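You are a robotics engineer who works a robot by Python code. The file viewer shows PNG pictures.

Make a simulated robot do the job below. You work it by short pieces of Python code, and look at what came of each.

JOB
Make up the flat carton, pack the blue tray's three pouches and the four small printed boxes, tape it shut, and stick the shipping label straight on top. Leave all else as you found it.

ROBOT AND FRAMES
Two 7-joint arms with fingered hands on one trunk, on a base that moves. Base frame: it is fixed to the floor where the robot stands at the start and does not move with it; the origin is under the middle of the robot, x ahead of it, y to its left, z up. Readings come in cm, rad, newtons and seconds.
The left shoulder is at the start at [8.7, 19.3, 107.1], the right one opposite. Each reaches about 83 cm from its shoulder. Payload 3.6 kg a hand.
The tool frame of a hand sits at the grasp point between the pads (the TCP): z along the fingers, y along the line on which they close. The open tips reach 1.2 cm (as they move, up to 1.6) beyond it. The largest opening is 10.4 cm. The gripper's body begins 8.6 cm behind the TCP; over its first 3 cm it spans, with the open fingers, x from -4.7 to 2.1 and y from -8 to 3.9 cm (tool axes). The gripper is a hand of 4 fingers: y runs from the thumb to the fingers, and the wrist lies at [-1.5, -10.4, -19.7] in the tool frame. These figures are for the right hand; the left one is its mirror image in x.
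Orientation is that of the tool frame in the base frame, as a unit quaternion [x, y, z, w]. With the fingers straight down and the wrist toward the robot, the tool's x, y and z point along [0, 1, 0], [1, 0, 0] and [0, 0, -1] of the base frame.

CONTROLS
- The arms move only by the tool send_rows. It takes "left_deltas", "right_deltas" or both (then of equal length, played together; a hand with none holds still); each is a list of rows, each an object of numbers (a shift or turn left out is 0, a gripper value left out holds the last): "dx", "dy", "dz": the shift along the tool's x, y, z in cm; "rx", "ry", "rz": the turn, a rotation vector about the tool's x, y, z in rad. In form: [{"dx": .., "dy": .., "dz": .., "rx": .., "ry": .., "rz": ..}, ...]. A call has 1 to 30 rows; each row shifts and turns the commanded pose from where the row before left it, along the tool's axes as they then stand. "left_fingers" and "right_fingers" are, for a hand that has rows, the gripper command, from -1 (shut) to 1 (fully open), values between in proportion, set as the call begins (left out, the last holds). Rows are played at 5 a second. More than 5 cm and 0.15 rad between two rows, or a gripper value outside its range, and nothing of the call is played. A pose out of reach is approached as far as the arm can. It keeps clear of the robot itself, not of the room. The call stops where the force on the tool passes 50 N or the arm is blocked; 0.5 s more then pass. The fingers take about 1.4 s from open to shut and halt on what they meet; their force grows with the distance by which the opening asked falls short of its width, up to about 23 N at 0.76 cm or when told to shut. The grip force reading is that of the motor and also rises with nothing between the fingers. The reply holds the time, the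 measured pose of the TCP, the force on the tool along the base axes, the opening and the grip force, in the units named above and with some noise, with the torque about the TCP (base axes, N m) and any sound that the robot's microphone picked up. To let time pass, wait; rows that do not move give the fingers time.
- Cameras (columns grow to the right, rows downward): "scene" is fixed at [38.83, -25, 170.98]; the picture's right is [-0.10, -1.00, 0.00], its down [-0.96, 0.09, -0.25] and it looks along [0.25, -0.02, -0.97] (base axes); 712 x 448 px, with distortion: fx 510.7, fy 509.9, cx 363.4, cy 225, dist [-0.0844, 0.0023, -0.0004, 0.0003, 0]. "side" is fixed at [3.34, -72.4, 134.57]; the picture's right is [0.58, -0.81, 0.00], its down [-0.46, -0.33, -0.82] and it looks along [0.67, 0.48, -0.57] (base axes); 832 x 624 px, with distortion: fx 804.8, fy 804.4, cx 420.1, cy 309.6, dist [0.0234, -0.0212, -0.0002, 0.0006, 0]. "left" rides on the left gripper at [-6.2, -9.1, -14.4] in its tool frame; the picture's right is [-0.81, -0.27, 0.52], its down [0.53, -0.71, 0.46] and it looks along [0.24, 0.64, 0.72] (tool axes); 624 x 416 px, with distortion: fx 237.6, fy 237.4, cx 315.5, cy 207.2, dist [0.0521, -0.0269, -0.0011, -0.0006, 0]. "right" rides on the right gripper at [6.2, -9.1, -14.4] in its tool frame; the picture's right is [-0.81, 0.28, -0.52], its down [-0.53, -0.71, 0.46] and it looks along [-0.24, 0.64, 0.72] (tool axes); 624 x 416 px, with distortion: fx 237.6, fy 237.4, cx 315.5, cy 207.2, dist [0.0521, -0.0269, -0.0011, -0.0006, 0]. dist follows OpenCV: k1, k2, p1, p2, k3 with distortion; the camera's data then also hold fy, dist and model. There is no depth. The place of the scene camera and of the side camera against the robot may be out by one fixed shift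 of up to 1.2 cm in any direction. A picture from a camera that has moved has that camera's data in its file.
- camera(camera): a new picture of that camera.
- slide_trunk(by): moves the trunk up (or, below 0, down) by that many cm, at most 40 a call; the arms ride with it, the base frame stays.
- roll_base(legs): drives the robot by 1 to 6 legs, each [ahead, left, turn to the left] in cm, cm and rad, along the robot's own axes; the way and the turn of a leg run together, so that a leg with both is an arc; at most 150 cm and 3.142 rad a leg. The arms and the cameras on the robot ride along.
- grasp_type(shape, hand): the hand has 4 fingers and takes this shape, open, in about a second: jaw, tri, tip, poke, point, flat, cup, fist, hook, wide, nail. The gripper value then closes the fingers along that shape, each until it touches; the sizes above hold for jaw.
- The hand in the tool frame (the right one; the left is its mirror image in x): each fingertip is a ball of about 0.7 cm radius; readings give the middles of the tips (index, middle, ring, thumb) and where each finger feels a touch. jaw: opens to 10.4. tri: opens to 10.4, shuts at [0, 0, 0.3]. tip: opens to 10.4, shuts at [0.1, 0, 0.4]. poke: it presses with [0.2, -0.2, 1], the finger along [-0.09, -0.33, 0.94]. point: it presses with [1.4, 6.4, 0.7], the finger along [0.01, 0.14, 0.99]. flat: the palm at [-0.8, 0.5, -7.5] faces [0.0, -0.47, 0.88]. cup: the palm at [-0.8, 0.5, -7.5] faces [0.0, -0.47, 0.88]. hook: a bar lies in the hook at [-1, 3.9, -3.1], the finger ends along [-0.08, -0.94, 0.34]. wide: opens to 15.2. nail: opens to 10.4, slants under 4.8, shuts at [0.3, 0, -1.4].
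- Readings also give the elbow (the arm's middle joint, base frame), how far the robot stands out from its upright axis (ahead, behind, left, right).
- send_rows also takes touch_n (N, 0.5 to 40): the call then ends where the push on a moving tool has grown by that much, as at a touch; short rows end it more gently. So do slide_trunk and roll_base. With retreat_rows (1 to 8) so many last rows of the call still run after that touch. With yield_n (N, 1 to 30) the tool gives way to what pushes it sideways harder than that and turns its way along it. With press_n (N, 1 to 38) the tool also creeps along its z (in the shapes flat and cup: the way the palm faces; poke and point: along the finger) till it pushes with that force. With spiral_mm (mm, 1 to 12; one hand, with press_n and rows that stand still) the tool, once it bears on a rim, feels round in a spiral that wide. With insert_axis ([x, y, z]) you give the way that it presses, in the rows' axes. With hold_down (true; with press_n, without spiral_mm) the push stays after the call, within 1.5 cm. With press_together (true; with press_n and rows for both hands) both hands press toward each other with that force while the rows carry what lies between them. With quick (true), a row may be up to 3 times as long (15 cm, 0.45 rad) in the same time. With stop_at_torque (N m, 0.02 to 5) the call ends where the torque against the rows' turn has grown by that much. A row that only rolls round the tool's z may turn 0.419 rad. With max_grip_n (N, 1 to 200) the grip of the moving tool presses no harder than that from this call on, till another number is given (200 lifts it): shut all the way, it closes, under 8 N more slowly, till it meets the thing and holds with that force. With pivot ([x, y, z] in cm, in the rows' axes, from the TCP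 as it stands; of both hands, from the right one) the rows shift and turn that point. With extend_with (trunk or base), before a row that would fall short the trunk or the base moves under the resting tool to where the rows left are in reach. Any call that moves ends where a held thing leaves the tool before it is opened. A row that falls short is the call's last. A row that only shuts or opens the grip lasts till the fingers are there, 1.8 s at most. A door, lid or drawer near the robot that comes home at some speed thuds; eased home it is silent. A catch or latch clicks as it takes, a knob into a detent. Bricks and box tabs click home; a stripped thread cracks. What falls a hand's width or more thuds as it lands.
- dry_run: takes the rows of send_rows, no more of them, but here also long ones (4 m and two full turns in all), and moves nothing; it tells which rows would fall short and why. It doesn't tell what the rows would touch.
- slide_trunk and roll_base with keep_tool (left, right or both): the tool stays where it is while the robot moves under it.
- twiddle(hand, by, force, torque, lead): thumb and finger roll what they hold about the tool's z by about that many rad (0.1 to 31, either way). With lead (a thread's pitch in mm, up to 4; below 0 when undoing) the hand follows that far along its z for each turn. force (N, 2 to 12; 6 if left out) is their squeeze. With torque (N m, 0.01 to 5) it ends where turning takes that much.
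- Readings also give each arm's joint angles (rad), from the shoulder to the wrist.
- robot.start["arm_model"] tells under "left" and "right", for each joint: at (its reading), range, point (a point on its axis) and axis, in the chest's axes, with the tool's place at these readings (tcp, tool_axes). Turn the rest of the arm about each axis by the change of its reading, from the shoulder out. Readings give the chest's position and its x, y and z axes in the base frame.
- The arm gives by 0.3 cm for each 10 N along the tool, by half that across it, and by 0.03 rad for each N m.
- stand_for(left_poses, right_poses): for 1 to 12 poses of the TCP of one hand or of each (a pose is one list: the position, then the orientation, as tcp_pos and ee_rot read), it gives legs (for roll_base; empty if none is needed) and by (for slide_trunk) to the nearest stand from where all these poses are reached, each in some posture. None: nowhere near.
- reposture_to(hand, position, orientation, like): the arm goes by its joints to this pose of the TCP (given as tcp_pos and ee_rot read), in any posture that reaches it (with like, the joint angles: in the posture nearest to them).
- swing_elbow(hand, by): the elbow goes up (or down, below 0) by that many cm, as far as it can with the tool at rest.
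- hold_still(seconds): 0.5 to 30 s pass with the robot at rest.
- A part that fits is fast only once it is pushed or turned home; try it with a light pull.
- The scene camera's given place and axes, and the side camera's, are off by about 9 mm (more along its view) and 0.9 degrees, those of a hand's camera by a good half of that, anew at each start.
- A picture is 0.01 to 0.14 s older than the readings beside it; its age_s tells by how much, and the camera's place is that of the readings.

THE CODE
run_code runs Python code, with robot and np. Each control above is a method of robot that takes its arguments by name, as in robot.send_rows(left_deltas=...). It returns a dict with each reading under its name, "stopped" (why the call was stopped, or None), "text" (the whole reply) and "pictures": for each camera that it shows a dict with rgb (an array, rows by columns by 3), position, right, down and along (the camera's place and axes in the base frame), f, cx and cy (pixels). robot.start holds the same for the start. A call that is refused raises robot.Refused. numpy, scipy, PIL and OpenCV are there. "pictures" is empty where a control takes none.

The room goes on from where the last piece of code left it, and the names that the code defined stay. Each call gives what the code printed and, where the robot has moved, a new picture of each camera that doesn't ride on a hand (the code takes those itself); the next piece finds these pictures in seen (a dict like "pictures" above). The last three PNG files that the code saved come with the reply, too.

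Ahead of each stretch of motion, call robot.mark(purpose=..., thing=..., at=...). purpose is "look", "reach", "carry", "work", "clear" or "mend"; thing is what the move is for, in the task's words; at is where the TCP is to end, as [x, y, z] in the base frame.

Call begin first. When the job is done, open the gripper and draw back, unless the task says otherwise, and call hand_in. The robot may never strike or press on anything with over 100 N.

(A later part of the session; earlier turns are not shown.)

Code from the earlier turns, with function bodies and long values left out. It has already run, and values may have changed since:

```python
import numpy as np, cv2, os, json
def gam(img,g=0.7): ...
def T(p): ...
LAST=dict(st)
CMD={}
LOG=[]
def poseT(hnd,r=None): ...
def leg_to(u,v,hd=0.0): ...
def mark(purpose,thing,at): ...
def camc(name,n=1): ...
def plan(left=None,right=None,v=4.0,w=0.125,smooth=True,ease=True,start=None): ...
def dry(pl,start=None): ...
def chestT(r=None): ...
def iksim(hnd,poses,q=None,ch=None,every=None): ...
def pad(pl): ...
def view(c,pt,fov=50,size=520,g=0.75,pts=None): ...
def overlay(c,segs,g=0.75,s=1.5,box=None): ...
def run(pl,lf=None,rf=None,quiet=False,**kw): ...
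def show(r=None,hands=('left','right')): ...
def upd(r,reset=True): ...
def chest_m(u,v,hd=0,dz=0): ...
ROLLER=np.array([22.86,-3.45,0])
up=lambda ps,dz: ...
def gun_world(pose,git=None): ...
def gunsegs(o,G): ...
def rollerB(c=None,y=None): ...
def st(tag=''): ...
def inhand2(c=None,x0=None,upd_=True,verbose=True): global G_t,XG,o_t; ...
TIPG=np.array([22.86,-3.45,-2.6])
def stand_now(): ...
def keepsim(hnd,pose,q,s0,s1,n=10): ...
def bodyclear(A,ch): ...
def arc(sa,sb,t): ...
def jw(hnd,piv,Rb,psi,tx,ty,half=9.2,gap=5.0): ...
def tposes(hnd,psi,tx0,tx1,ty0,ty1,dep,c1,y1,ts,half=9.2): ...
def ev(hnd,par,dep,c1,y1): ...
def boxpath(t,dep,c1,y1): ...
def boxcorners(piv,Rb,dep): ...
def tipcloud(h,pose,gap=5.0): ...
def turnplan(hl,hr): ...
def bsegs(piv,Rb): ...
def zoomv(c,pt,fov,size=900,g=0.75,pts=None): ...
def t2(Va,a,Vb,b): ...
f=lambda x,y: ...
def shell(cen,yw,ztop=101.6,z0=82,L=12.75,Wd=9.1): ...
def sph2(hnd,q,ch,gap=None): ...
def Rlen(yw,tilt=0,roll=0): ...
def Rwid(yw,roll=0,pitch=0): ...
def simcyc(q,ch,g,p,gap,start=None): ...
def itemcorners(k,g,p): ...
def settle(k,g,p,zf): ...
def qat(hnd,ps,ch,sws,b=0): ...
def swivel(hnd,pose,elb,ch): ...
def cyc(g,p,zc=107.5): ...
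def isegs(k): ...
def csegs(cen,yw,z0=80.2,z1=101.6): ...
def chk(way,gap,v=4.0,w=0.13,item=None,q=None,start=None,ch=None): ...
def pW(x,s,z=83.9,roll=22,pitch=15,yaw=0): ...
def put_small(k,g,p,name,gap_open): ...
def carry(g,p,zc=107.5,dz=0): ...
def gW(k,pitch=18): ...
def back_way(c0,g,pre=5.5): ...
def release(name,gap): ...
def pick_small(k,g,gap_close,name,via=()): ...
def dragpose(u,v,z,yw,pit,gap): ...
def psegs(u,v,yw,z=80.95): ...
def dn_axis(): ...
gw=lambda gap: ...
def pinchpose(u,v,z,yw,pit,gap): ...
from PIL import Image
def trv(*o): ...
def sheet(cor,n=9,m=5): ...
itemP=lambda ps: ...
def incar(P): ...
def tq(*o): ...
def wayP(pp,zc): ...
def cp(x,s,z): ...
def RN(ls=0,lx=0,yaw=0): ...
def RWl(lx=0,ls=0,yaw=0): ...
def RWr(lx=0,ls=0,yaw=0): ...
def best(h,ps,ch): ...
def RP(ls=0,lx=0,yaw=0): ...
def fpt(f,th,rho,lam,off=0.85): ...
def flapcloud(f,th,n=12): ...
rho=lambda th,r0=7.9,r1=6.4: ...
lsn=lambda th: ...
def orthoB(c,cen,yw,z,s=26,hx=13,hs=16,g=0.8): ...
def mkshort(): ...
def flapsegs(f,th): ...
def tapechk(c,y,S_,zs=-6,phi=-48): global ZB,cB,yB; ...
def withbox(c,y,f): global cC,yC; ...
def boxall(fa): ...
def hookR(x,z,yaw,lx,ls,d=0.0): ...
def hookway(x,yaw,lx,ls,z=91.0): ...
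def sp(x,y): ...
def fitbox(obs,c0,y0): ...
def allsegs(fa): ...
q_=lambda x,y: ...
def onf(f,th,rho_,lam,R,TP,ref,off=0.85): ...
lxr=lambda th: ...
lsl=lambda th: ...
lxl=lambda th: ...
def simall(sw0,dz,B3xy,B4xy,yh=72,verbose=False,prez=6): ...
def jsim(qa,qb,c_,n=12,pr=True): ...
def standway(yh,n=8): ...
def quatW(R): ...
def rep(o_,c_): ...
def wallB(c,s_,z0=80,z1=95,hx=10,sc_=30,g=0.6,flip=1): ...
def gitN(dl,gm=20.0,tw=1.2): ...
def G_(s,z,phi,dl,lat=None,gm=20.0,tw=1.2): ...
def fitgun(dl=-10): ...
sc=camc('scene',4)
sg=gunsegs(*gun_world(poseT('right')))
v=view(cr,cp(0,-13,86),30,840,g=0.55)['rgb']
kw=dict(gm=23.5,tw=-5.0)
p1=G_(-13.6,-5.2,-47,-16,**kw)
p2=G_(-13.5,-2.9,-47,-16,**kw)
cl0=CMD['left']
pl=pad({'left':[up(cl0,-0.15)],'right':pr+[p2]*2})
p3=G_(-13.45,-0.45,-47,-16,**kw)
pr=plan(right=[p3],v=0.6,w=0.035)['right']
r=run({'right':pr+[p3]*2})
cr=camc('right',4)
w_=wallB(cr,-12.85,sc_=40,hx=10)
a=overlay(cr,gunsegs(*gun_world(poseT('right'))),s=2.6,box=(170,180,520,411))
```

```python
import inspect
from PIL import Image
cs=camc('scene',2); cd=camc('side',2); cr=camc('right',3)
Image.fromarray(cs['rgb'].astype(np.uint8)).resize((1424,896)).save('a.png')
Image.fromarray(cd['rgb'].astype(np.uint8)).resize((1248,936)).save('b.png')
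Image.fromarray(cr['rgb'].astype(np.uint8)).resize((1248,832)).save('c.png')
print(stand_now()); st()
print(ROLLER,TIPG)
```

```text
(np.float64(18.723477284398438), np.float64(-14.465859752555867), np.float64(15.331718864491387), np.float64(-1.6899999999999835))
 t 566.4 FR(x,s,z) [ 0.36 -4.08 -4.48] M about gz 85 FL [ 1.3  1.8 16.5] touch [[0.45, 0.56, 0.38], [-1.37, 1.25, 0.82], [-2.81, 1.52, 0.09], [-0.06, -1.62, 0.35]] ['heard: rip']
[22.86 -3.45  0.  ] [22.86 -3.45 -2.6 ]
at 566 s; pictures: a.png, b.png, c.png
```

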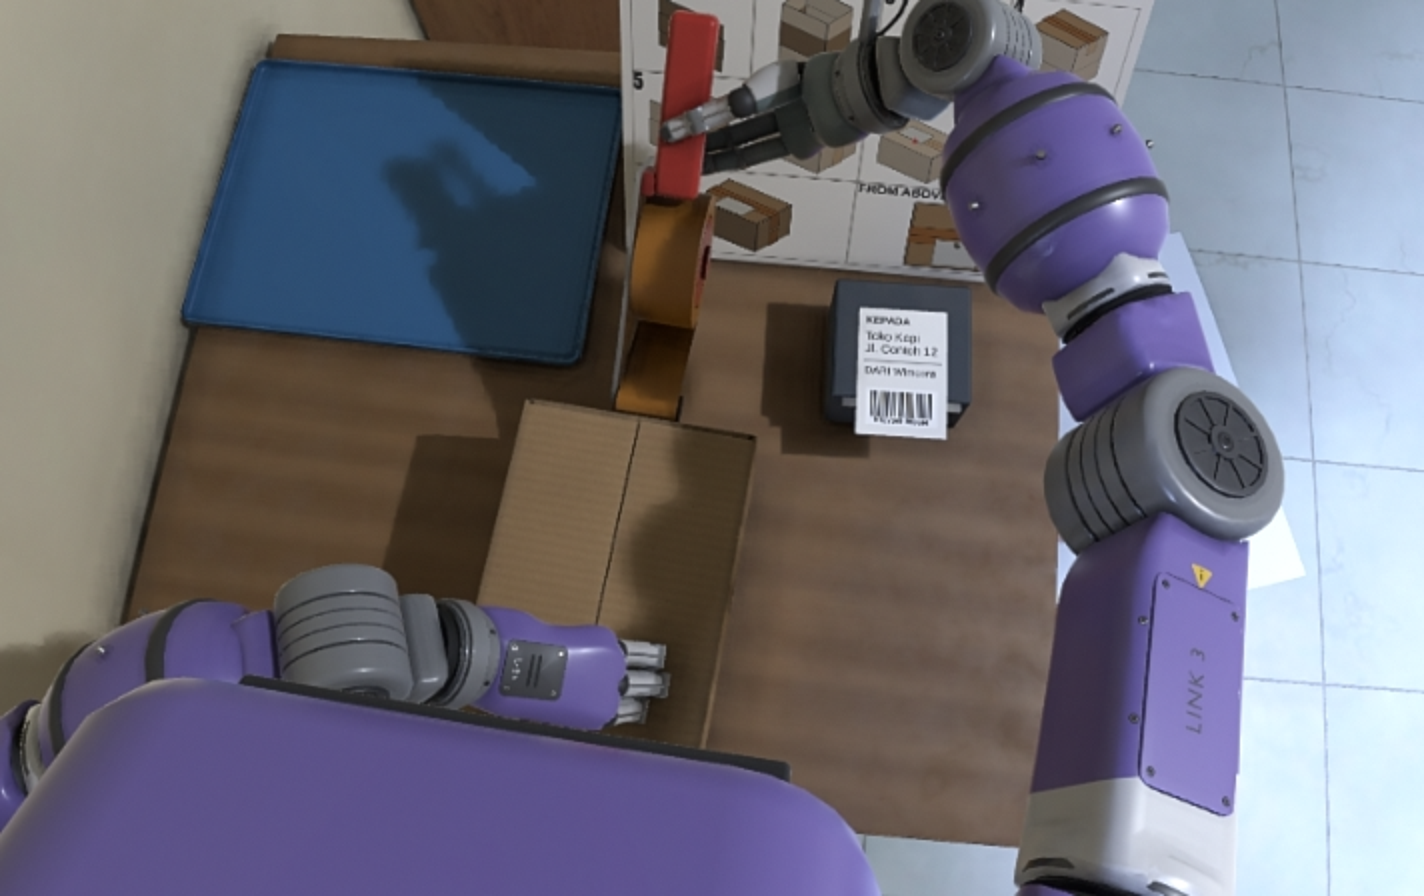

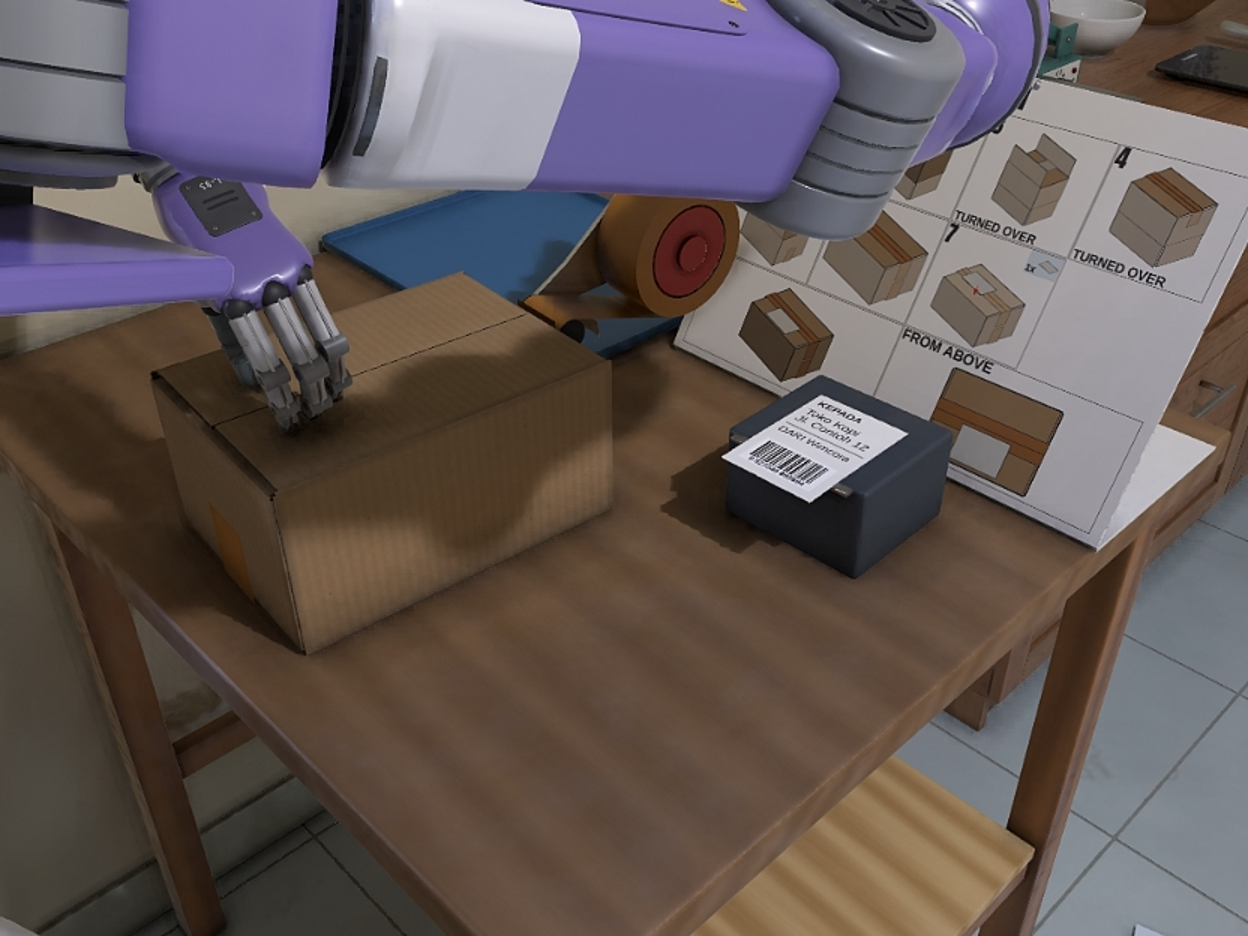

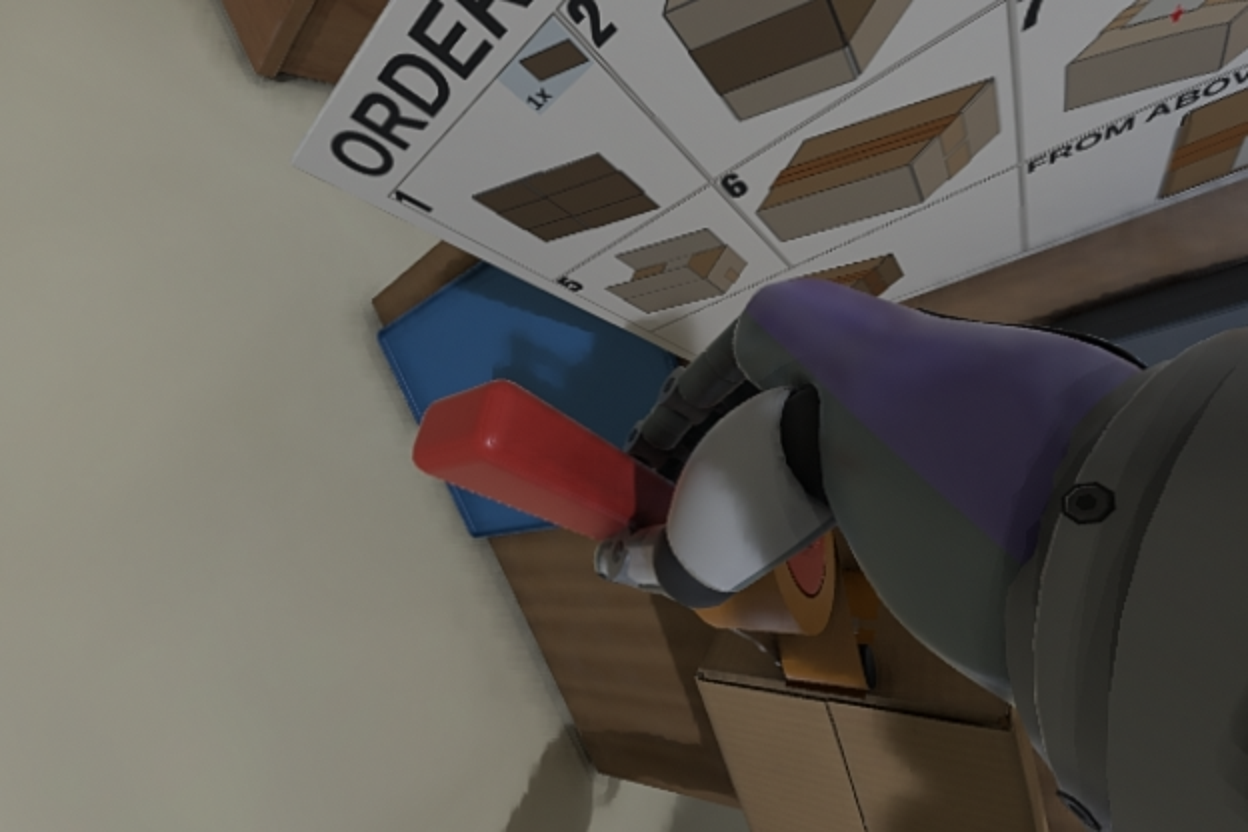

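```python
g=inhand2(c=cr,x0=np.r_[-0.5,-0.1,0.2,np.radians([-5,23,-17.5])]); rollerB()
print(CMD['right'][0],poseT('right')[0], CMD['left'][0], poseT('left')[0])
cor=[G_(-13.9,0.5,-38,-6,gm=23.5,tw=-3),G_(-13,1.6,-15,4,gm=23,tw=0),G_(-12,1.9,8,8,gm=23,tw=1.5)]
pl=plan(right=cor,v=2.0,w=0.1)
o=iksim('right',pl['right']); rep(o,chestT()); qc=o[-1][0]
s3=stand_now()
oL=np.array(LAST['left_joint angles'])
top=[(-11.7,1.6,27,-10),(0,1.25,29,-9),(6,1.25,37,-10.5),(11.2,1.25,50,-12),(11.7,1.25,70,-12),(12.1,1.25,92,-11.5),(12.6,1.15,112,-10),(13.4,0.6,114,-6),(13.8,-0.4,114,-2),(13.8,-5.5,114,-2)]
P=[G_(*t,gm=23,tw=-3) for t in top]
pl2=plan(right=P,start={'right':cor[-1]},smooth=False)
for s4 in [(-6,-15,8,-1.7),(-8,-15,8,-1.7),(-6,-15,8,-4),(-4,-15,8,-1.7),(-4,-15,8,-4),(-2,-15,8,-4),(-6,-15,15,-4),(-6,-12,15,-4),(-6,-18,15,-4),(0,-15,15,-4),(-6,-10,0,-4),(-3,-10,0,-2)]:
    k=keepsim('right',cor[-1],qc,s3,s4); kl=keepsim('left',poseT('left'),oL,s3,s4); ch4=chest_m(*s4)
    print(s4,'err',round(k[1],2),'left err',round(kl[1],2),kl[0].round(2),'elb',kl[2].round(0))
    o2=iksim('right',pl2['right'],k[0],ch4); rep(o2,ch4)
    print('    q4 range',np.array([x[0][3] for x in o2]).round(2)[::3])
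```

```text
in hand: shift [-0.55 -0.26  0.34] turn xyz [ -4.   23.2 -17.5] med 0.028 n 56 15 roller in tool [-19.52   2.72   8.38]
roller x,s,z [ -0.29 -14.18  -1.25] phi -44.5 axis yaw 0.9 tilt -0.9
[ 85.1  -11.26 104.11] [ 85.47 -11.25 104.  ] [45.75 -6.72 92.68] [45.84 -7.17 94.35]
  err 0.0 m 0.06 j4 dq 0.19 body 16.6 tab 21.1 board 8.3 prn 15.0 [ 1.5  0.9 -1.2  1.5  1.6 -0.7  1.5] [ 1.2  1.1 -1.   2.5  0.  -0.8  2.3]
(-6, -15, 8, -1.7) err 0.0 left err 0.0 [ 1.39  0.4  -1.14  1.26  1.63 -1.24 -1.19] elb [ 21.  18. 113.]
  err 0.0 m 0.03 j4 dq 0.32 body 2.1 tab 14.5 board 33.3 prn 28.9 [ 0.9  0.8 -1.   2.4 -0.3 -0.8  2.1] [ 0.6  0.2 -1.7  0.7 -2.5 -1.7  2.6]
    q4 range [1.32 1.87 2.27 2.48 2.29 1.92 1.44 0.9 ]
(-8, -15, 8, -1.7) err 0.0 left err 0.0 [ 1.42  0.34 -1.14  1.12  1.65 -1.26 -1.26] elb [ 20.  16. 114.]
  err 0.0 m 0.08 j4 dq 0.38 body 4.0 tab 14.5 board 33.3 prn 28.9 [ 0.9  0.7 -1.   2.3 -0.2 -0.8  2. ] [ 0.7  0.2 -1.7  0.7 -2.5 -1.7  2.7]
    q4 range [1.19 1.78 2.2  2.44 2.27 1.89 1.41 0.85]
(-6, -15, 8, -4) err 0.0 left err 0.0 [ 1.45  0.42 -1.12  1.32  1.63 -1.27 -1.13] elb [ 21.  19. 112.]
  err 2.7 m 0.00 j4 dq 0.29 body 1.4 tab 14.5 board 33.3 prn 28.9 [ 1.1  0.8 -1.1  2.4 -0.2 -0.9  2.1] [ 0.7  0.3 -1.8  1.  -2.5 -1.6  2.6]
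    q4 range [1.38 1.91 2.32 2.51 2.38 2.02 1.58 1.1 ]
(-4, -15, 8, -1.7) err 0.0 left err 0.0 [ 1.37  0.45 -1.15  1.38  1.61 -1.22 -1.13] elb [ 22.  19. 113.]
  err 1.0 m 0.00 j4 dq 0.30 body 0.2 tab 14.5 board 33.3 prn 28.9 [ 0.9  0.8 -1.1  2.4 -0.3 -0.9  2.1] [ 0.6  0.2 -1.8  0.8 -2.5 -1.7  2.6]
    q4 range [1.44 1.95 2.34 2.51 2.32 1.94 1.47 0.94]
(-4, -15, 8, -4) err 0.0 left err 0.0 [ 1.42  0.47 -1.12  1.44  1.61 -1.26 -1.07] elb [ 22.  20. 111.]
  err 5.9 m 0.00 j4 dq 0.28 body -0.4 tab 14.3 board 33.3 prn 28.9 [ 1.1  0.8 -1.1  2.5 -0.3 -1.   2.1] [ 0.7  0.3 -1.8  1.  -2.5 -1.6  2.5]
    q4 range [1.49 2.   2.39 2.51 2.4  2.04 1.6  1.14]
(-2, -15, 8, -4) err 0.0 left err 0.0 [ 1.4   0.52 -1.12  1.55  1.6  -1.24 -1.01] elb [ 23.  21. 111.]
  err 8.7 m 0.00 j4 dq 0.26 body -2.3 tab 13.7 board 33.3 prn 28.9 [ 1.1  0.8 -1.2  2.5 -0.3 -1.   2.1] [ 0.7  0.3 -1.8  1.1 -2.5 -1.6  2.5]
    q4 range [1.59 2.08 2.46 2.51 2.42 2.05 1.62 1.17]
(-6, -15, 15, -4) err 0.0 left err 0.0 [ 1.49  0.23 -1.15  1.17  1.63 -1.3  -1.21] elb [ 20.  17. 112.]
  err 7.5 m 0.00 j4 dq 0.27 body 1.4 tab 14.2 board 33.3 prn 28.9 [ 1.   0.9 -1.   2.5 -0.3 -0.9  2.2] [ 0.6  0.4 -1.7  1.  -2.5 -1.6  2.5]
    q4 range [1.51 2.01 2.41 2.51 2.42 2.05 1.62 1.16]
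(-6, -12, 15, -4) err 0.0 left err 0.0 [ 1.49  0.17 -1.16  1.16  1.6  -1.28 -1.17] elb [ 21.  18. 112.]
  err 11.1 m 0.00 j4 dq 0.29 body 1.3 tab 14.3 board 33.3 prn 28.9 [ 0.9  1.1 -0.9  2.5 -0.3 -0.9  2.2] [ 0.6  0.4 -1.7  1.1 -2.5 -1.6  2.5]
    q4 range [1.52 2.03 2.44 2.51 2.46 2.09 1.65 1.19]
(-6, -18, 15, -4) err 0.0 left err 0.0 [ 1.49  0.29 -1.14  1.17  1.66 -1.33 -1.26] elb [ 20.  15. 112.]
  err 3.4 m 0.00 j4 dq 0.25 body 2.0 tab 13.8 board 33.3 prn 28.9 [ 1.1  0.8 -1.1  2.5 -0.3 -1.   2.2] [ 0.7  0.3 -1.7  1.  -2.5 -1.6  2.5]
    q4 range [1.48 1.98 2.37 2.51 2.37 2.01 1.58 1.11]
(0, -15, 15, -4) err 0.0 left err 0.0 [ 1.42  0.4  -1.16  1.53  1.58 -1.26 -1.02] elb [ 23.  21. 111.]
  err 15.4 m 0.00 j4 dq 0.27 body -4.2 tab 12.2 board 33.3 prn 28.9 [ 1.   0.9 -1.2  2.5 -0.4 -1.1  2.2] [ 0.6  0.4 -1.8  1.1 -2.5 -1.6  2.3]
    q4 range [1.8  2.25 2.51 2.51 2.46 2.08 1.66 1.22]
(-6, -10, 0, -4) err 0.0 left err 0.0 [ 1.41  0.52 -1.1   1.46  1.57 -1.21 -0.97] elb [ 24.  22. 111.]
  err 2.2 m 0.00 j4 dq 0.64 body 1.7 tab 14.5 board 33.3 prn 28.9 [ 1.   0.8 -1.   2.4 -0.  -0.7  2. ] [ 0.8  0.3 -1.9  1.  -2.5 -1.6  2.6]
    q4 range [1.24 1.83 2.27 2.51 2.39 2.03 1.58 1.1 ]
(-3, -10, 0, -2) err 0.0 left err 0.0 [ 1.32  0.57 -1.13  1.57  1.54 -1.15 -0.93] elb [ 25.  24. 112.]
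  err 3.4 m 0.00 j4 dq 0.48 body -0.5 tab 14.5 board 33.3 prn 28.9 [ 0.9  0.8 -1.   2.4 -0.2 -0.7  2. ] [ 0.7  0.3 -1.9  0.9 -2.5 -1.7  2.6]
    q4 range [1.38 1.92 2.34 2.51 2.36 1.98 1.51 1.  ]
at 566 s; pictures: none, as the robot has not moved
```

```python
cor=[G_(-13.9,0.5,-38,-7,gm=23.3,tw=-2.5),G_(-13,1.6,-15,3,gm=23,tw=0),G_(-12.2,1.9,3,7,gm=23,tw=1.5)]
pl=plan(right=cor,v=2.5,w=0.09)
o=iksim('right',pl['right']); rep(o,chestT()); qc=o[-1][0]; print(len(pl['right']))
s4=(-8.5,-15,8,-1.7); k=keepsim('right',cor[-1],qc,s3,s4); print(k[0],k[1])
r=dry(pl)
```

```text
err 0.0 m 0.13 j4 dq 0.17 body 19.0 tab 21.1 board 8.3 prn 15.0 [ 1.5  0.9 -1.2  1.5  1.6 -0.8  1.5] [ 1.3  1.1 -1.1  2.4  0.2 -0.8  2.3]
16
[ 2.03  0.32 -2.28  0.82  1.06  0.29  2.2 ] 1.6810771822207782e-06
every row is in reach
at 566 s; pictures: scene, side
```

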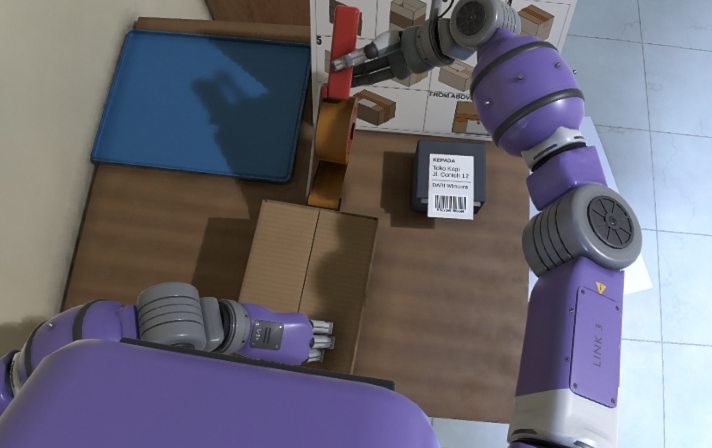

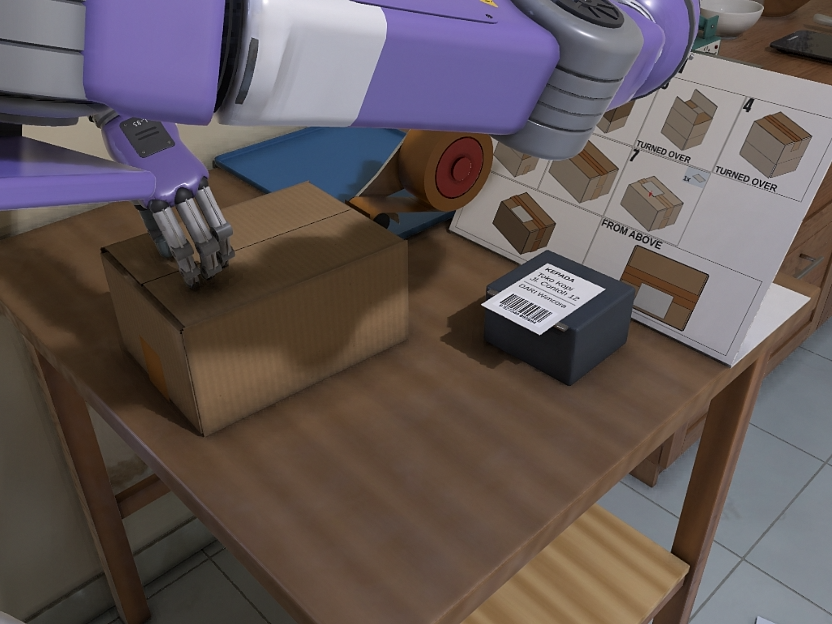

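```python
for ph,dl in[(3,7),(8,8),(8,2),(12,2)]:
    cor=[G_(-13.9,0.5,-38,-7,gm=23.3,tw=-2.5),G_(-13,1.6,-15,3,gm=23,tw=0),G_(-12.2,1.9,ph,dl,gm=23,tw=1.5)]
    pl=plan(right=cor,v=2.5,w=0.09); o=iksim('right',pl['right']); q=o[-1][0]; print(ph,dl,q,o[-1][1],cor[-1][0])
    for t in np.linspace(0,1,11)[1:]:
        oo=iksim('right',[cor[-1]],q,chest_m(*(np.array(s3)+t*(np.array(s4)-np.array(s3)))))[-1]; q=oo[0]
        if round(t*10)%3==1: print('   ',round(t,1),q,oo[2].round(0))
    pl2=plan(right=P,start={'right':cor[-1]},smooth=False)
    o2=iksim('right',pl2['right'],q,chest_m(*s4),every=3)
```

```text
3 7 [ 1.25  1.13 -1.07  2.38  0.2  -0.77  2.33] 7.217837271601708e-08 [ 68.36  -9.38 116.09]
    0.1 [ 1.28  1.08 -1.1   2.25  0.26 -0.69  2.28] [ 46. -54. 118.]
    0.4 [ 1.44  0.93 -1.2   1.9   0.44 -0.5   2.09] [ 40. -51. 118.]
    0.7 [ 1.67  0.74 -1.44  1.46  0.74 -0.25  1.88] [ 35. -47. 121.]
    1.0 [ 2.03  0.32 -2.28  0.82  1.06  0.29  2.2 ] [ 29. -37. 129.]
r 0 [ 1.97  0.44 -2.05  1.    1.11  0.15  1.92] err 0.0 elb [ 29. -40. 128.] wr [ 53. -27. 120.]
r 3 [ 1.29  0.66 -1.    1.68  0.49 -0.42  1.71] err 0.0 elb [ 23. -47. 113.] wr [ 41. -25. 118.]
r 6 [ 0.96  0.68 -0.84  2.14  0.1  -0.66  1.83] err 0.0 elb [ 18. -49. 107.] wr [ 29. -24. 116.]
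r 9 [ 0.56  0.61 -0.86  2.41 -0.45 -0.69  1.81] err 0.0 elb [  9. -48. 100.] wr [ 17. -23. 111.]
r 12 [-0.14  0.14 -0.47  2.28 -1.37  0.17  1.92] err 0.0 elb [-12. -38.  97.] wr [ 12. -22. 101.]
r 15 [-0.24 -0.11 -0.24  1.91 -0.88  0.88  1.03] err 0.0 elb [-16. -31.  98.] wr [ 11. -22.  90.]
r 18 [-0.03 -0.08 -0.21  1.42 -0.74  1.33  0.54] err 0.0 elb [ -9. -32.  96.] wr [ 13. -22.  80.]
r 21 [ 0.23 -0.07 -0.23  0.84 -0.76  1.69  0.11] err 0.0 elb [ -1. -31.  95.] wr [ 15. -23.  72.]
r 22 [ 0.31 -0.07 -0.26  0.65 -0.73  1.75  0.03] err 0.0 elb [  1. -30.  95.] wr [ 15. -23.  71.]
8 8 [ 1.18  1.13 -1.05  2.45  0.03 -0.81  2.35] 8.031954202911919e-08 [ 66.5   -9.16 116.21]
    0.1 [ 1.21  1.09 -1.08  2.33  0.08 -0.72  2.31] [ 45. -54. 117.]
    0.4 [ 1.36  0.94 -1.15  1.98  0.23 -0.52  2.17] [ 39. -52. 117.]
    0.7 [ 1.56  0.76 -1.32  1.57  0.42 -0.28  2.04] [ 34. -48. 119.]
    1.0 [ 1.84  0.48 -1.76  1.01  0.7   0.08  2.04] [ 29. -42. 125.]
r 0 [ 1.76  0.55 -1.61  1.15  0.67 -0.02  1.95] err 0.0 elb [ 28. -43. 123.] wr [ 51. -26. 119.]
r 3 [ 1.34  0.71 -1.11  1.75  0.32 -0.42  1.94] err 0.0 elb [ 23. -49. 114.] wr [ 40. -25. 118.]
r 6 [ 1.04  0.74 -0.98  2.18 -0.04 -0.68  2.03] err 0.0 elb [ 19. -50. 109.] wr [ 28. -24. 115.]
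r 9 [ 0.67  0.69 -1.02  2.42 -0.62 -0.76  2.  ] err 0.0 elb [ 11. -50. 102.] wr [ 16. -22. 110.]
r 12 [ 0.31  0.62 -1.02  2.26 -1.63 -0.53  2.41] err 0.0 elb [  2. -49.  99.] wr [ 11. -22. 100.]
r 15 [ 0.47  0.62 -1.33  1.89 -2.25 -0.91  2.74] err 0.0 elb [  6. -49.  99.] wr [ 11. -22.  90.]
r 18 [ 0.64  0.48 -1.56  1.41 -2.47 -1.31  2.72] err 0.0 elb [ 10. -44.  99.] wr [ 14. -22.  80.]
r 21 [ 0.68  0.24 -1.71  0.83 -2.53 -1.64  2.66] err 0.0 elb [ 10. -37.  97.] wr [ 15. -23.  72.]
r 22 [ 0.66  0.16 -1.73  0.65 -2.52 -1.73  2.71] err 0.0 elb [  9. -34.  97.] wr [ 15. -23.  71.]
8 2 [ 1.24  1.12 -1.07  2.45  0.15 -0.85  2.37] 8.53955006091089e-08 [ 66.56  -9.17 116.19]
    0.1 [ 1.26  1.09 -1.09  2.33  0.2  -0.77  2.33] [ 46. -54. 117.]
    0.4 [ 1.4   0.94 -1.17  1.98  0.37 -0.57  2.16] [ 40. -52. 118.]
    0.7 [ 1.6   0.76 -1.34  1.57  0.6  -0.34  1.97] [ 34. -48. 120.]
    1.0 [ 1.98  0.45 -2.03  1.01  1.11  0.12  1.93] [ 29. -41. 128.]
r 0 [ 1.82  0.54 -1.69  1.15  1.06 -0.04  1.69] err 0.0 elb [ 28. -43. 124.] wr [ 51. -26. 120.]
r 3 [ 1.26  0.68 -1.    1.75  0.41 -0.45  1.77] err 0.0 elb [ 23. -48. 112.] wr [ 40. -25. 118.]
r 6 [ 0.94  0.69 -0.87  2.18  0.03 -0.68  1.87] err 0.0 elb [ 17. -49. 107.] wr [ 28. -24. 115.]
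r 9 [ 0.55  0.62 -0.9   2.42 -0.53 -0.69  1.84] err 0.0 elb [  9. -49. 100.] wr [ 16. -22. 110.]
r 12 [ 0.09  0.46 -0.77  2.26 -1.83 -0.27  2.51] err 0.0 elb [ -4. -46.  97.] wr [ 11. -22. 100.]
r 15 [ 0.44  0.61 -1.28  1.89 -2.29 -0.89  2.77] err 0.0 elb [  5. -49.  99.] wr [ 11. -22.  90.]
r 18 [ 0.63  0.48 -1.54  1.41 -2.48 -1.3   2.73] err 0.0 elb [  9. -44.  99.] wr [ 14. -22.  80.]
r 21 [ 0.68  0.24 -1.71  0.83 -2.53 -1.64  2.66] err 0.0 elb [ 10. -37.  97.] wr [ 15. -23.  72.]
r 22 [ 0.66  0.16 -1.73  0.65 -2.52 -1.73  2.71] err 0.0 elb [  9. -34.  97.] wr [ 15. -23.  71.]
12 2 [ 1.19  1.12 -1.07  2.5   0.02 -0.89  2.38] 9.48439515041962e-08 [ 65.07  -9.01 116.17]
    0.1 [ 1.21  1.08 -1.09  2.39  0.07 -0.81  2.35] [ 45. -54. 117.]
    0.4 [ 1.35  0.95 -1.14  2.05  0.22 -0.59  2.22] [ 39. -52. 117.]
    0.7 [ 1.52  0.78 -1.28  1.65  0.4  -0.37  2.07] [ 33. -49. 119.]
    1.0 [ 1.79  0.54 -1.64  1.14  0.7  -0.04  1.98] [ 28. -43. 123.]
r 0 [ 1.7   0.59 -1.5   1.25  0.63 -0.12  1.93] err 0.0 elb [ 27. -45. 122.] wr [ 49. -26. 119.]
r 3 [ 1.3   0.73 -1.09  1.83  0.26 -0.47  1.98] err 0.0 elb [ 23. -49. 114.] wr [ 38. -25. 117.]
r 6 [ 0.99  0.74 -0.99  2.25 -0.13 -0.72  2.05] err 0.0 elb [ 18. -50. 108.] wr [ 26. -23. 115.]
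r 9 [ 0.59  0.68 -1.05  2.42 -0.79 -0.73  2.03] err 0.0 elb [ 10. -50. 102.] wr [ 15. -22. 108.]
r 12 [ 0.35  0.64 -1.11  2.18 -1.86 -0.61  2.56] err 0.0 elb [  3. -50.  99.] wr [ 11. -22.  98.]
r 15 [ 0.53  0.6  -1.42  1.77 -2.32 -1.03  2.74] err 0.0 elb [  7. -48.  99.] wr [ 11. -22.  87.]
r 18 [ 0.67  0.42 -1.61  1.25 -2.52 -1.41  2.69] err 0.0 elb [ 10. -42.  98.] wr [ 14. -22.  78.]
r 21 [ 0.66  0.16 -1.73  0.65 -2.52 -1.73  2.71] err 0.0 elb [  9. -34.  97.] wr [ 15. -23.  71.]
at 566 s; pictures: none, as the robot has not moved
```

```python
cor=[G_(-13.9,0.5,-38,-7,gm=23.3,tw=-2.5),G_(-13,1.65,-15,3,gm=23,tw=0),G_(-12.2,1.9,7,7,gm=23,tw=1.5)]
pl=plan(right=cor,v=2.5,w=0.09)
r=dry(pl)
if 'every row is in reach' in r['text']:
    mark('work','tape over the far top edge of the carton',cor[-1][0])
    r=run(pl); st()
    cr=camc('right',3); g=inhand2(c=cr,x0=np.r_[-0.5,-0.1,0.3,np.radians([1,23,7])]); rollerB()
    Image.fromarray(gam(cr['rgb'].astype(np.uint8),0.7)).resize((1248,832)).save('c.png')
```

```text
every row is in reach
t 570.6 
R p [ 67.03  -9.09 116.24] y [ 0.96 -0.11  0.24] z [ 0.2   0.9  -0.39] F [-0.3 -0.1 -3.8] M [-0.    0.14 -0.03] gap 1.34 22.8 elb [ 48. -55. 117.] q [ 1.18  1.11 -1.03  2.43  0.1  -0.81  2.33] touch [[0.74, 1.03, 0.45], [-1.07, 0.87, 0.27], [-2.76, 0.69, 0.0], [0.26, -1.31, 0.25]]
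  > stops so far: 1, the hardest at 56 N
 t 570.6 FR(x,s,z) [-0.18  0.26 -3.8 ] M about gz -14 FL [ 1.1  1.  16.2] touch [[0.74, 1.03, 0.45], [-1.07, 0.87, 0.27], [-2.76, 0.69, 0.0], [0.26, -1.31, 0.25]] []
in hand: shift [-0.27  0.02  0.36] turn xyz [ 0.5 23.4  5. ] med 0.025 n 58 46 roller in tool [-18.86  -5.17   8.31]
roller x,s,z [  0.15 -13.06   2.09] phi 8.8 axis yaw -0.6 tilt -0.4
at 571 s; pictures: scene, side, c.png
```

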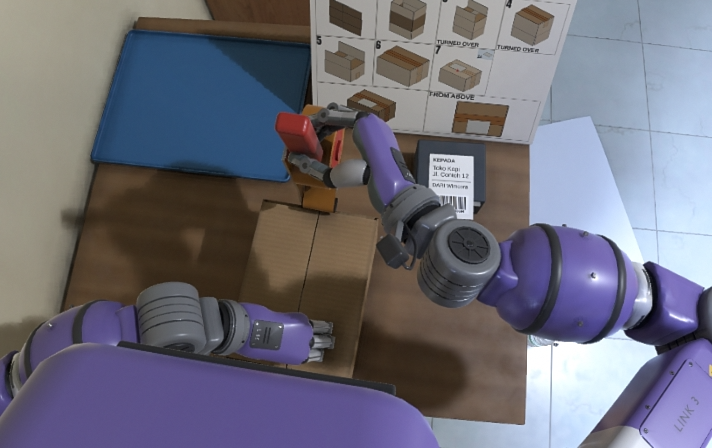

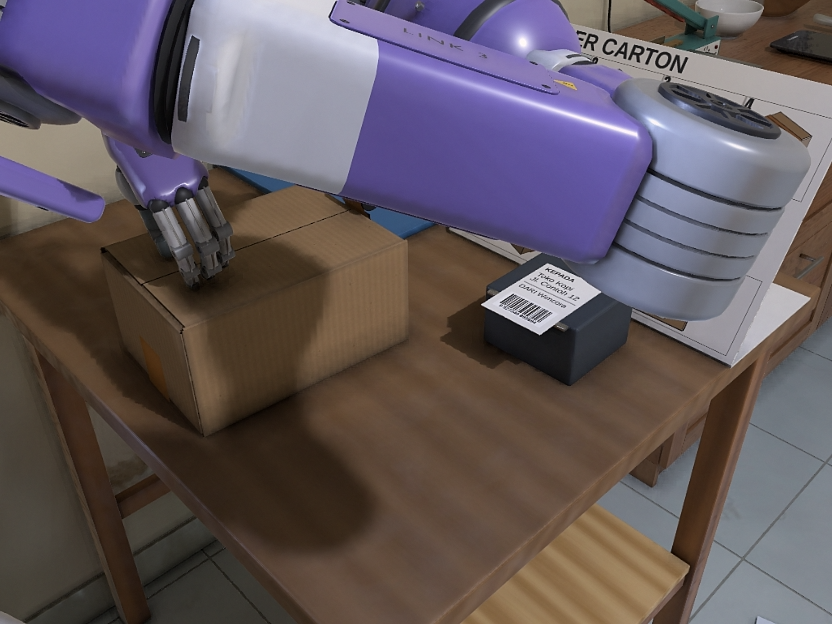

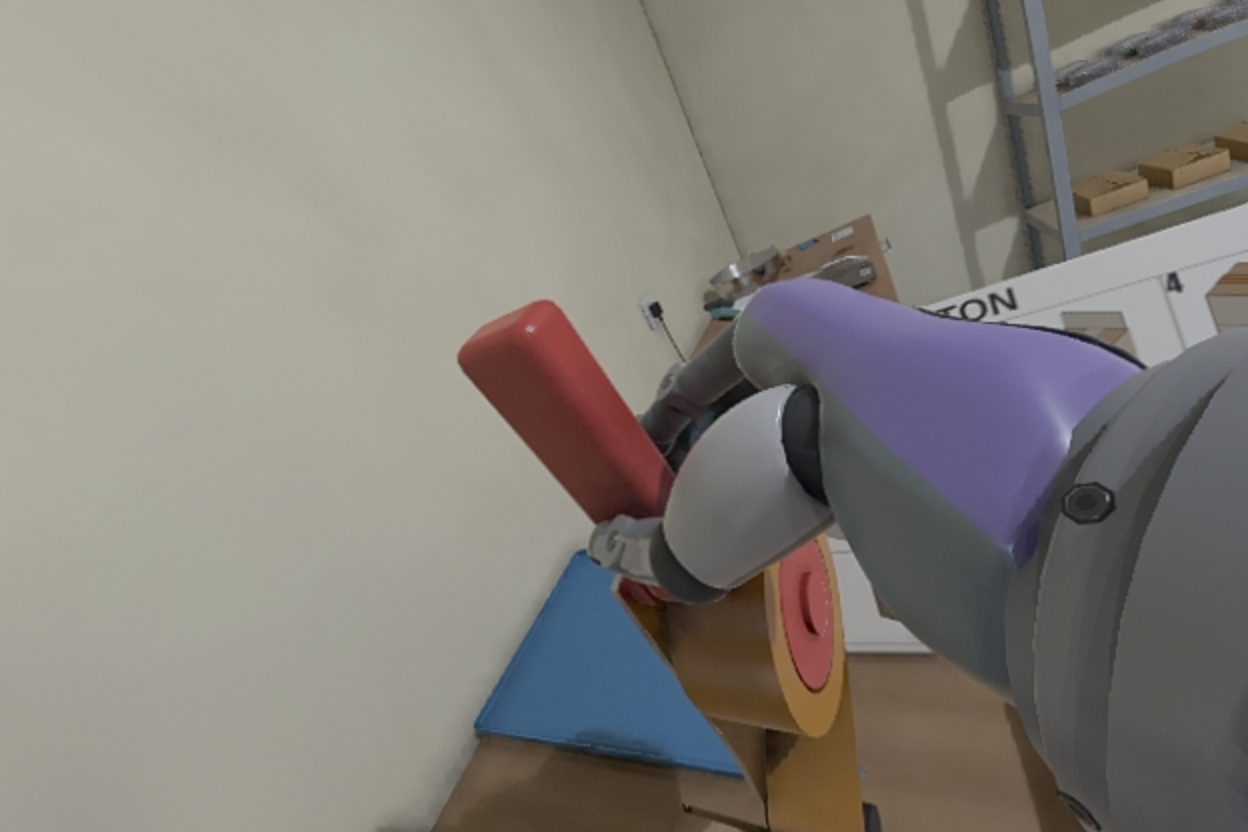

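```python
ks=[k for k in LAST if 'robot' in k or 'stands' in k or 'trunk' in k]; print({k:LAST[k] for k in ks})
seenb=[]
for l in LOG:
    try:
        key=[k for k in l if k.startswith('robot x')][0]; b=l[key]; p=T(np.array([b[0],b[1],0]))[:2]; e=(round(p[0]),round(p[1]),round(np.degrees(b[2])+8.8))
        if not seenb or e!=seenb[-1]: seenb.append(e)
    except Exception as ex: pass
print(seenb); print(leg_to(-8.5,-15,np.radians(8)))
```

```text
{'trunk travel left (down, up)': [-48.3, 5.4], 'robot x, y, heading': [16.29, -17.16, 0.114], 'stands out': [51.6, 26.0, 45.2, 53.0]}
[(0, 0, 9), (3, -14, 0), (-9, -14, 0), (9, -11, 20), (7, 6, 0), (-1, 5, 0), (3, -18, 5), (17, -17, 12), (-6, -18, 8), (15, -13, -12), (20, -13, -13), (7, -14, 2), (19, -14, 15)]
[-26.78741236009622, 4.984983497065492, -0.12796263401595467]
at 571 s; pictures: none, as the robot has not moved
```

```python
mark('work','tape along the top seam: room for the arm',poseT('right')[0])
pL0=poseT('left'); pR0=poseT('right')
r=robot.roll_base(legs=[leg_to(-8.5,-15,np.radians(8))],keep_tool='both'); upd(r); show(r); st()
print(stand_now(), poseT('left')[0]-pL0[0], poseT('right')[0]-pR0[0])
cr=camc('right',3); g=inhand2(c=cr,x0=np.r_[-0.3,0,0.3,np.radians([0.5,23,5])]); rollerB()
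```

```text
t 577.1 
L p [45.9  -7.18 94.32] y [-0.11 -0.99  0.02] z [ 0.12 -0.03 -0.99] F [-1.3 -1.2 12.8] M [0.09 0.05 0.03] gap 5.01 0.0 elb [ 20.  16. 114.] q [ 1.44  0.32 -1.11  1.1   1.63 -1.27 -1.27] touch [[-0.96, 3.33, 1.22], None, None, [-0.45, -3.68, 1.19]]
R p [ 66.95  -8.9  116.14] y [ 0.96 -0.1   0.25] z [ 0.19  0.9  -0.38] F [ 1.3  0.4 -3.6] M [ 0.03  0.1  -0.05] gap 1.31 23.3 elb [ 29. -41. 126.] q [ 1.93  0.47 -1.88  1.    0.87  0.11  2.  ] touch [[0.56, 0.96, 0.46], [-1.05, 0.8, 0.34], [-2.8, 0.72, -0.27], [-0.06, -1.27, 0.28]]
  > stops so far: 1, the hardest at 56 N
 t 577.1 FR(x,s,z) [ 0.54 -1.2  -3.6 ] M about gz -10 FL [-1.4  1.2 12.8] touch [[0.56, 0.96, 0.46], [-1.05, 0.8, 0.34], [-2.8, 0.72, -0.27], [-0.06, -1.27, 0.28]] []
(np.float64(-7.943211722218802), np.float64(-14.8398883936506), np.float64(8.341633763895342), np.float64(-1.6699999999999875)) [ 0.05 -0.01 -0.03] [-0.08  0.19 -0.1 ]
in hand: shift [-0.76  0.01  0.41] turn xyz [ 1.7 22.4  5. ] med 0.023 n 54 48 roller in tool [-19.5   -5.23   7.95]
roller x,s,z [ -0.2  -13.11   1.55] phi 8.9 axis yaw 0.7 tilt 0.7
at 577 s; pictures: scene, side
```

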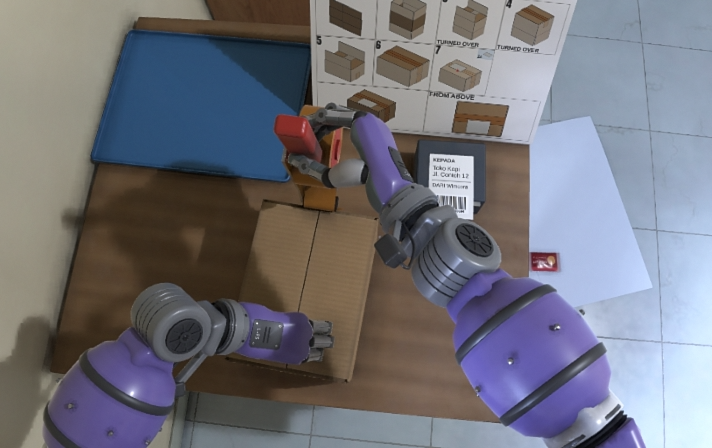

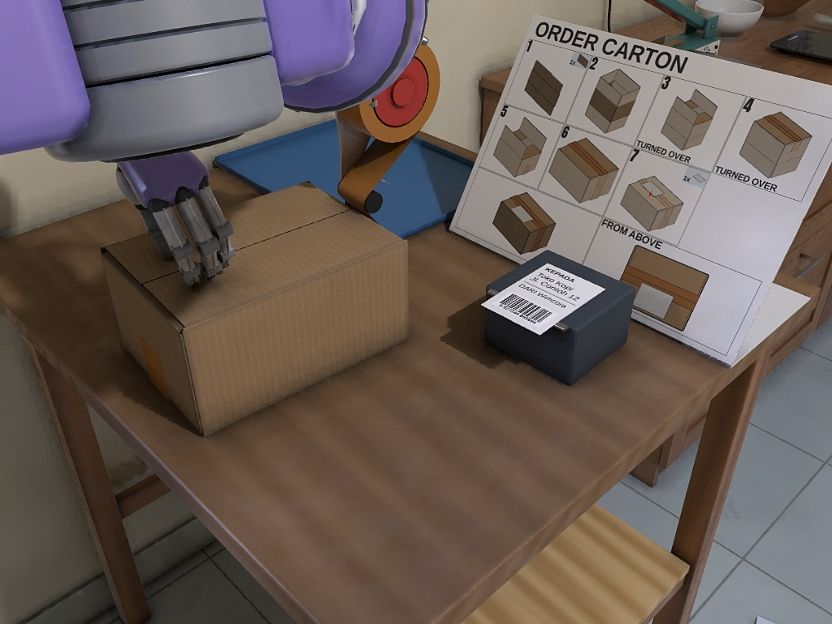

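```python
a=robot.start['pictures']['scene']['rgb']; Image.fromarray(a).resize((1424,896)).save('a.png')
cd=camc('side',4); im=gam(cd['rgb'].astype(np.uint8),0.7)[120:280,270:450]; Image.fromarray(im).resize((1080,960),Image.BICUBIC).save('b.png')
cl=camc('left',3); Image.fromarray(gam(cl['rgb'].astype(np.uint8),0.7)).resize((1248,832)).save('c.png')
```

```text
at 577 s; pictures: a.png, b.png, c.png
```

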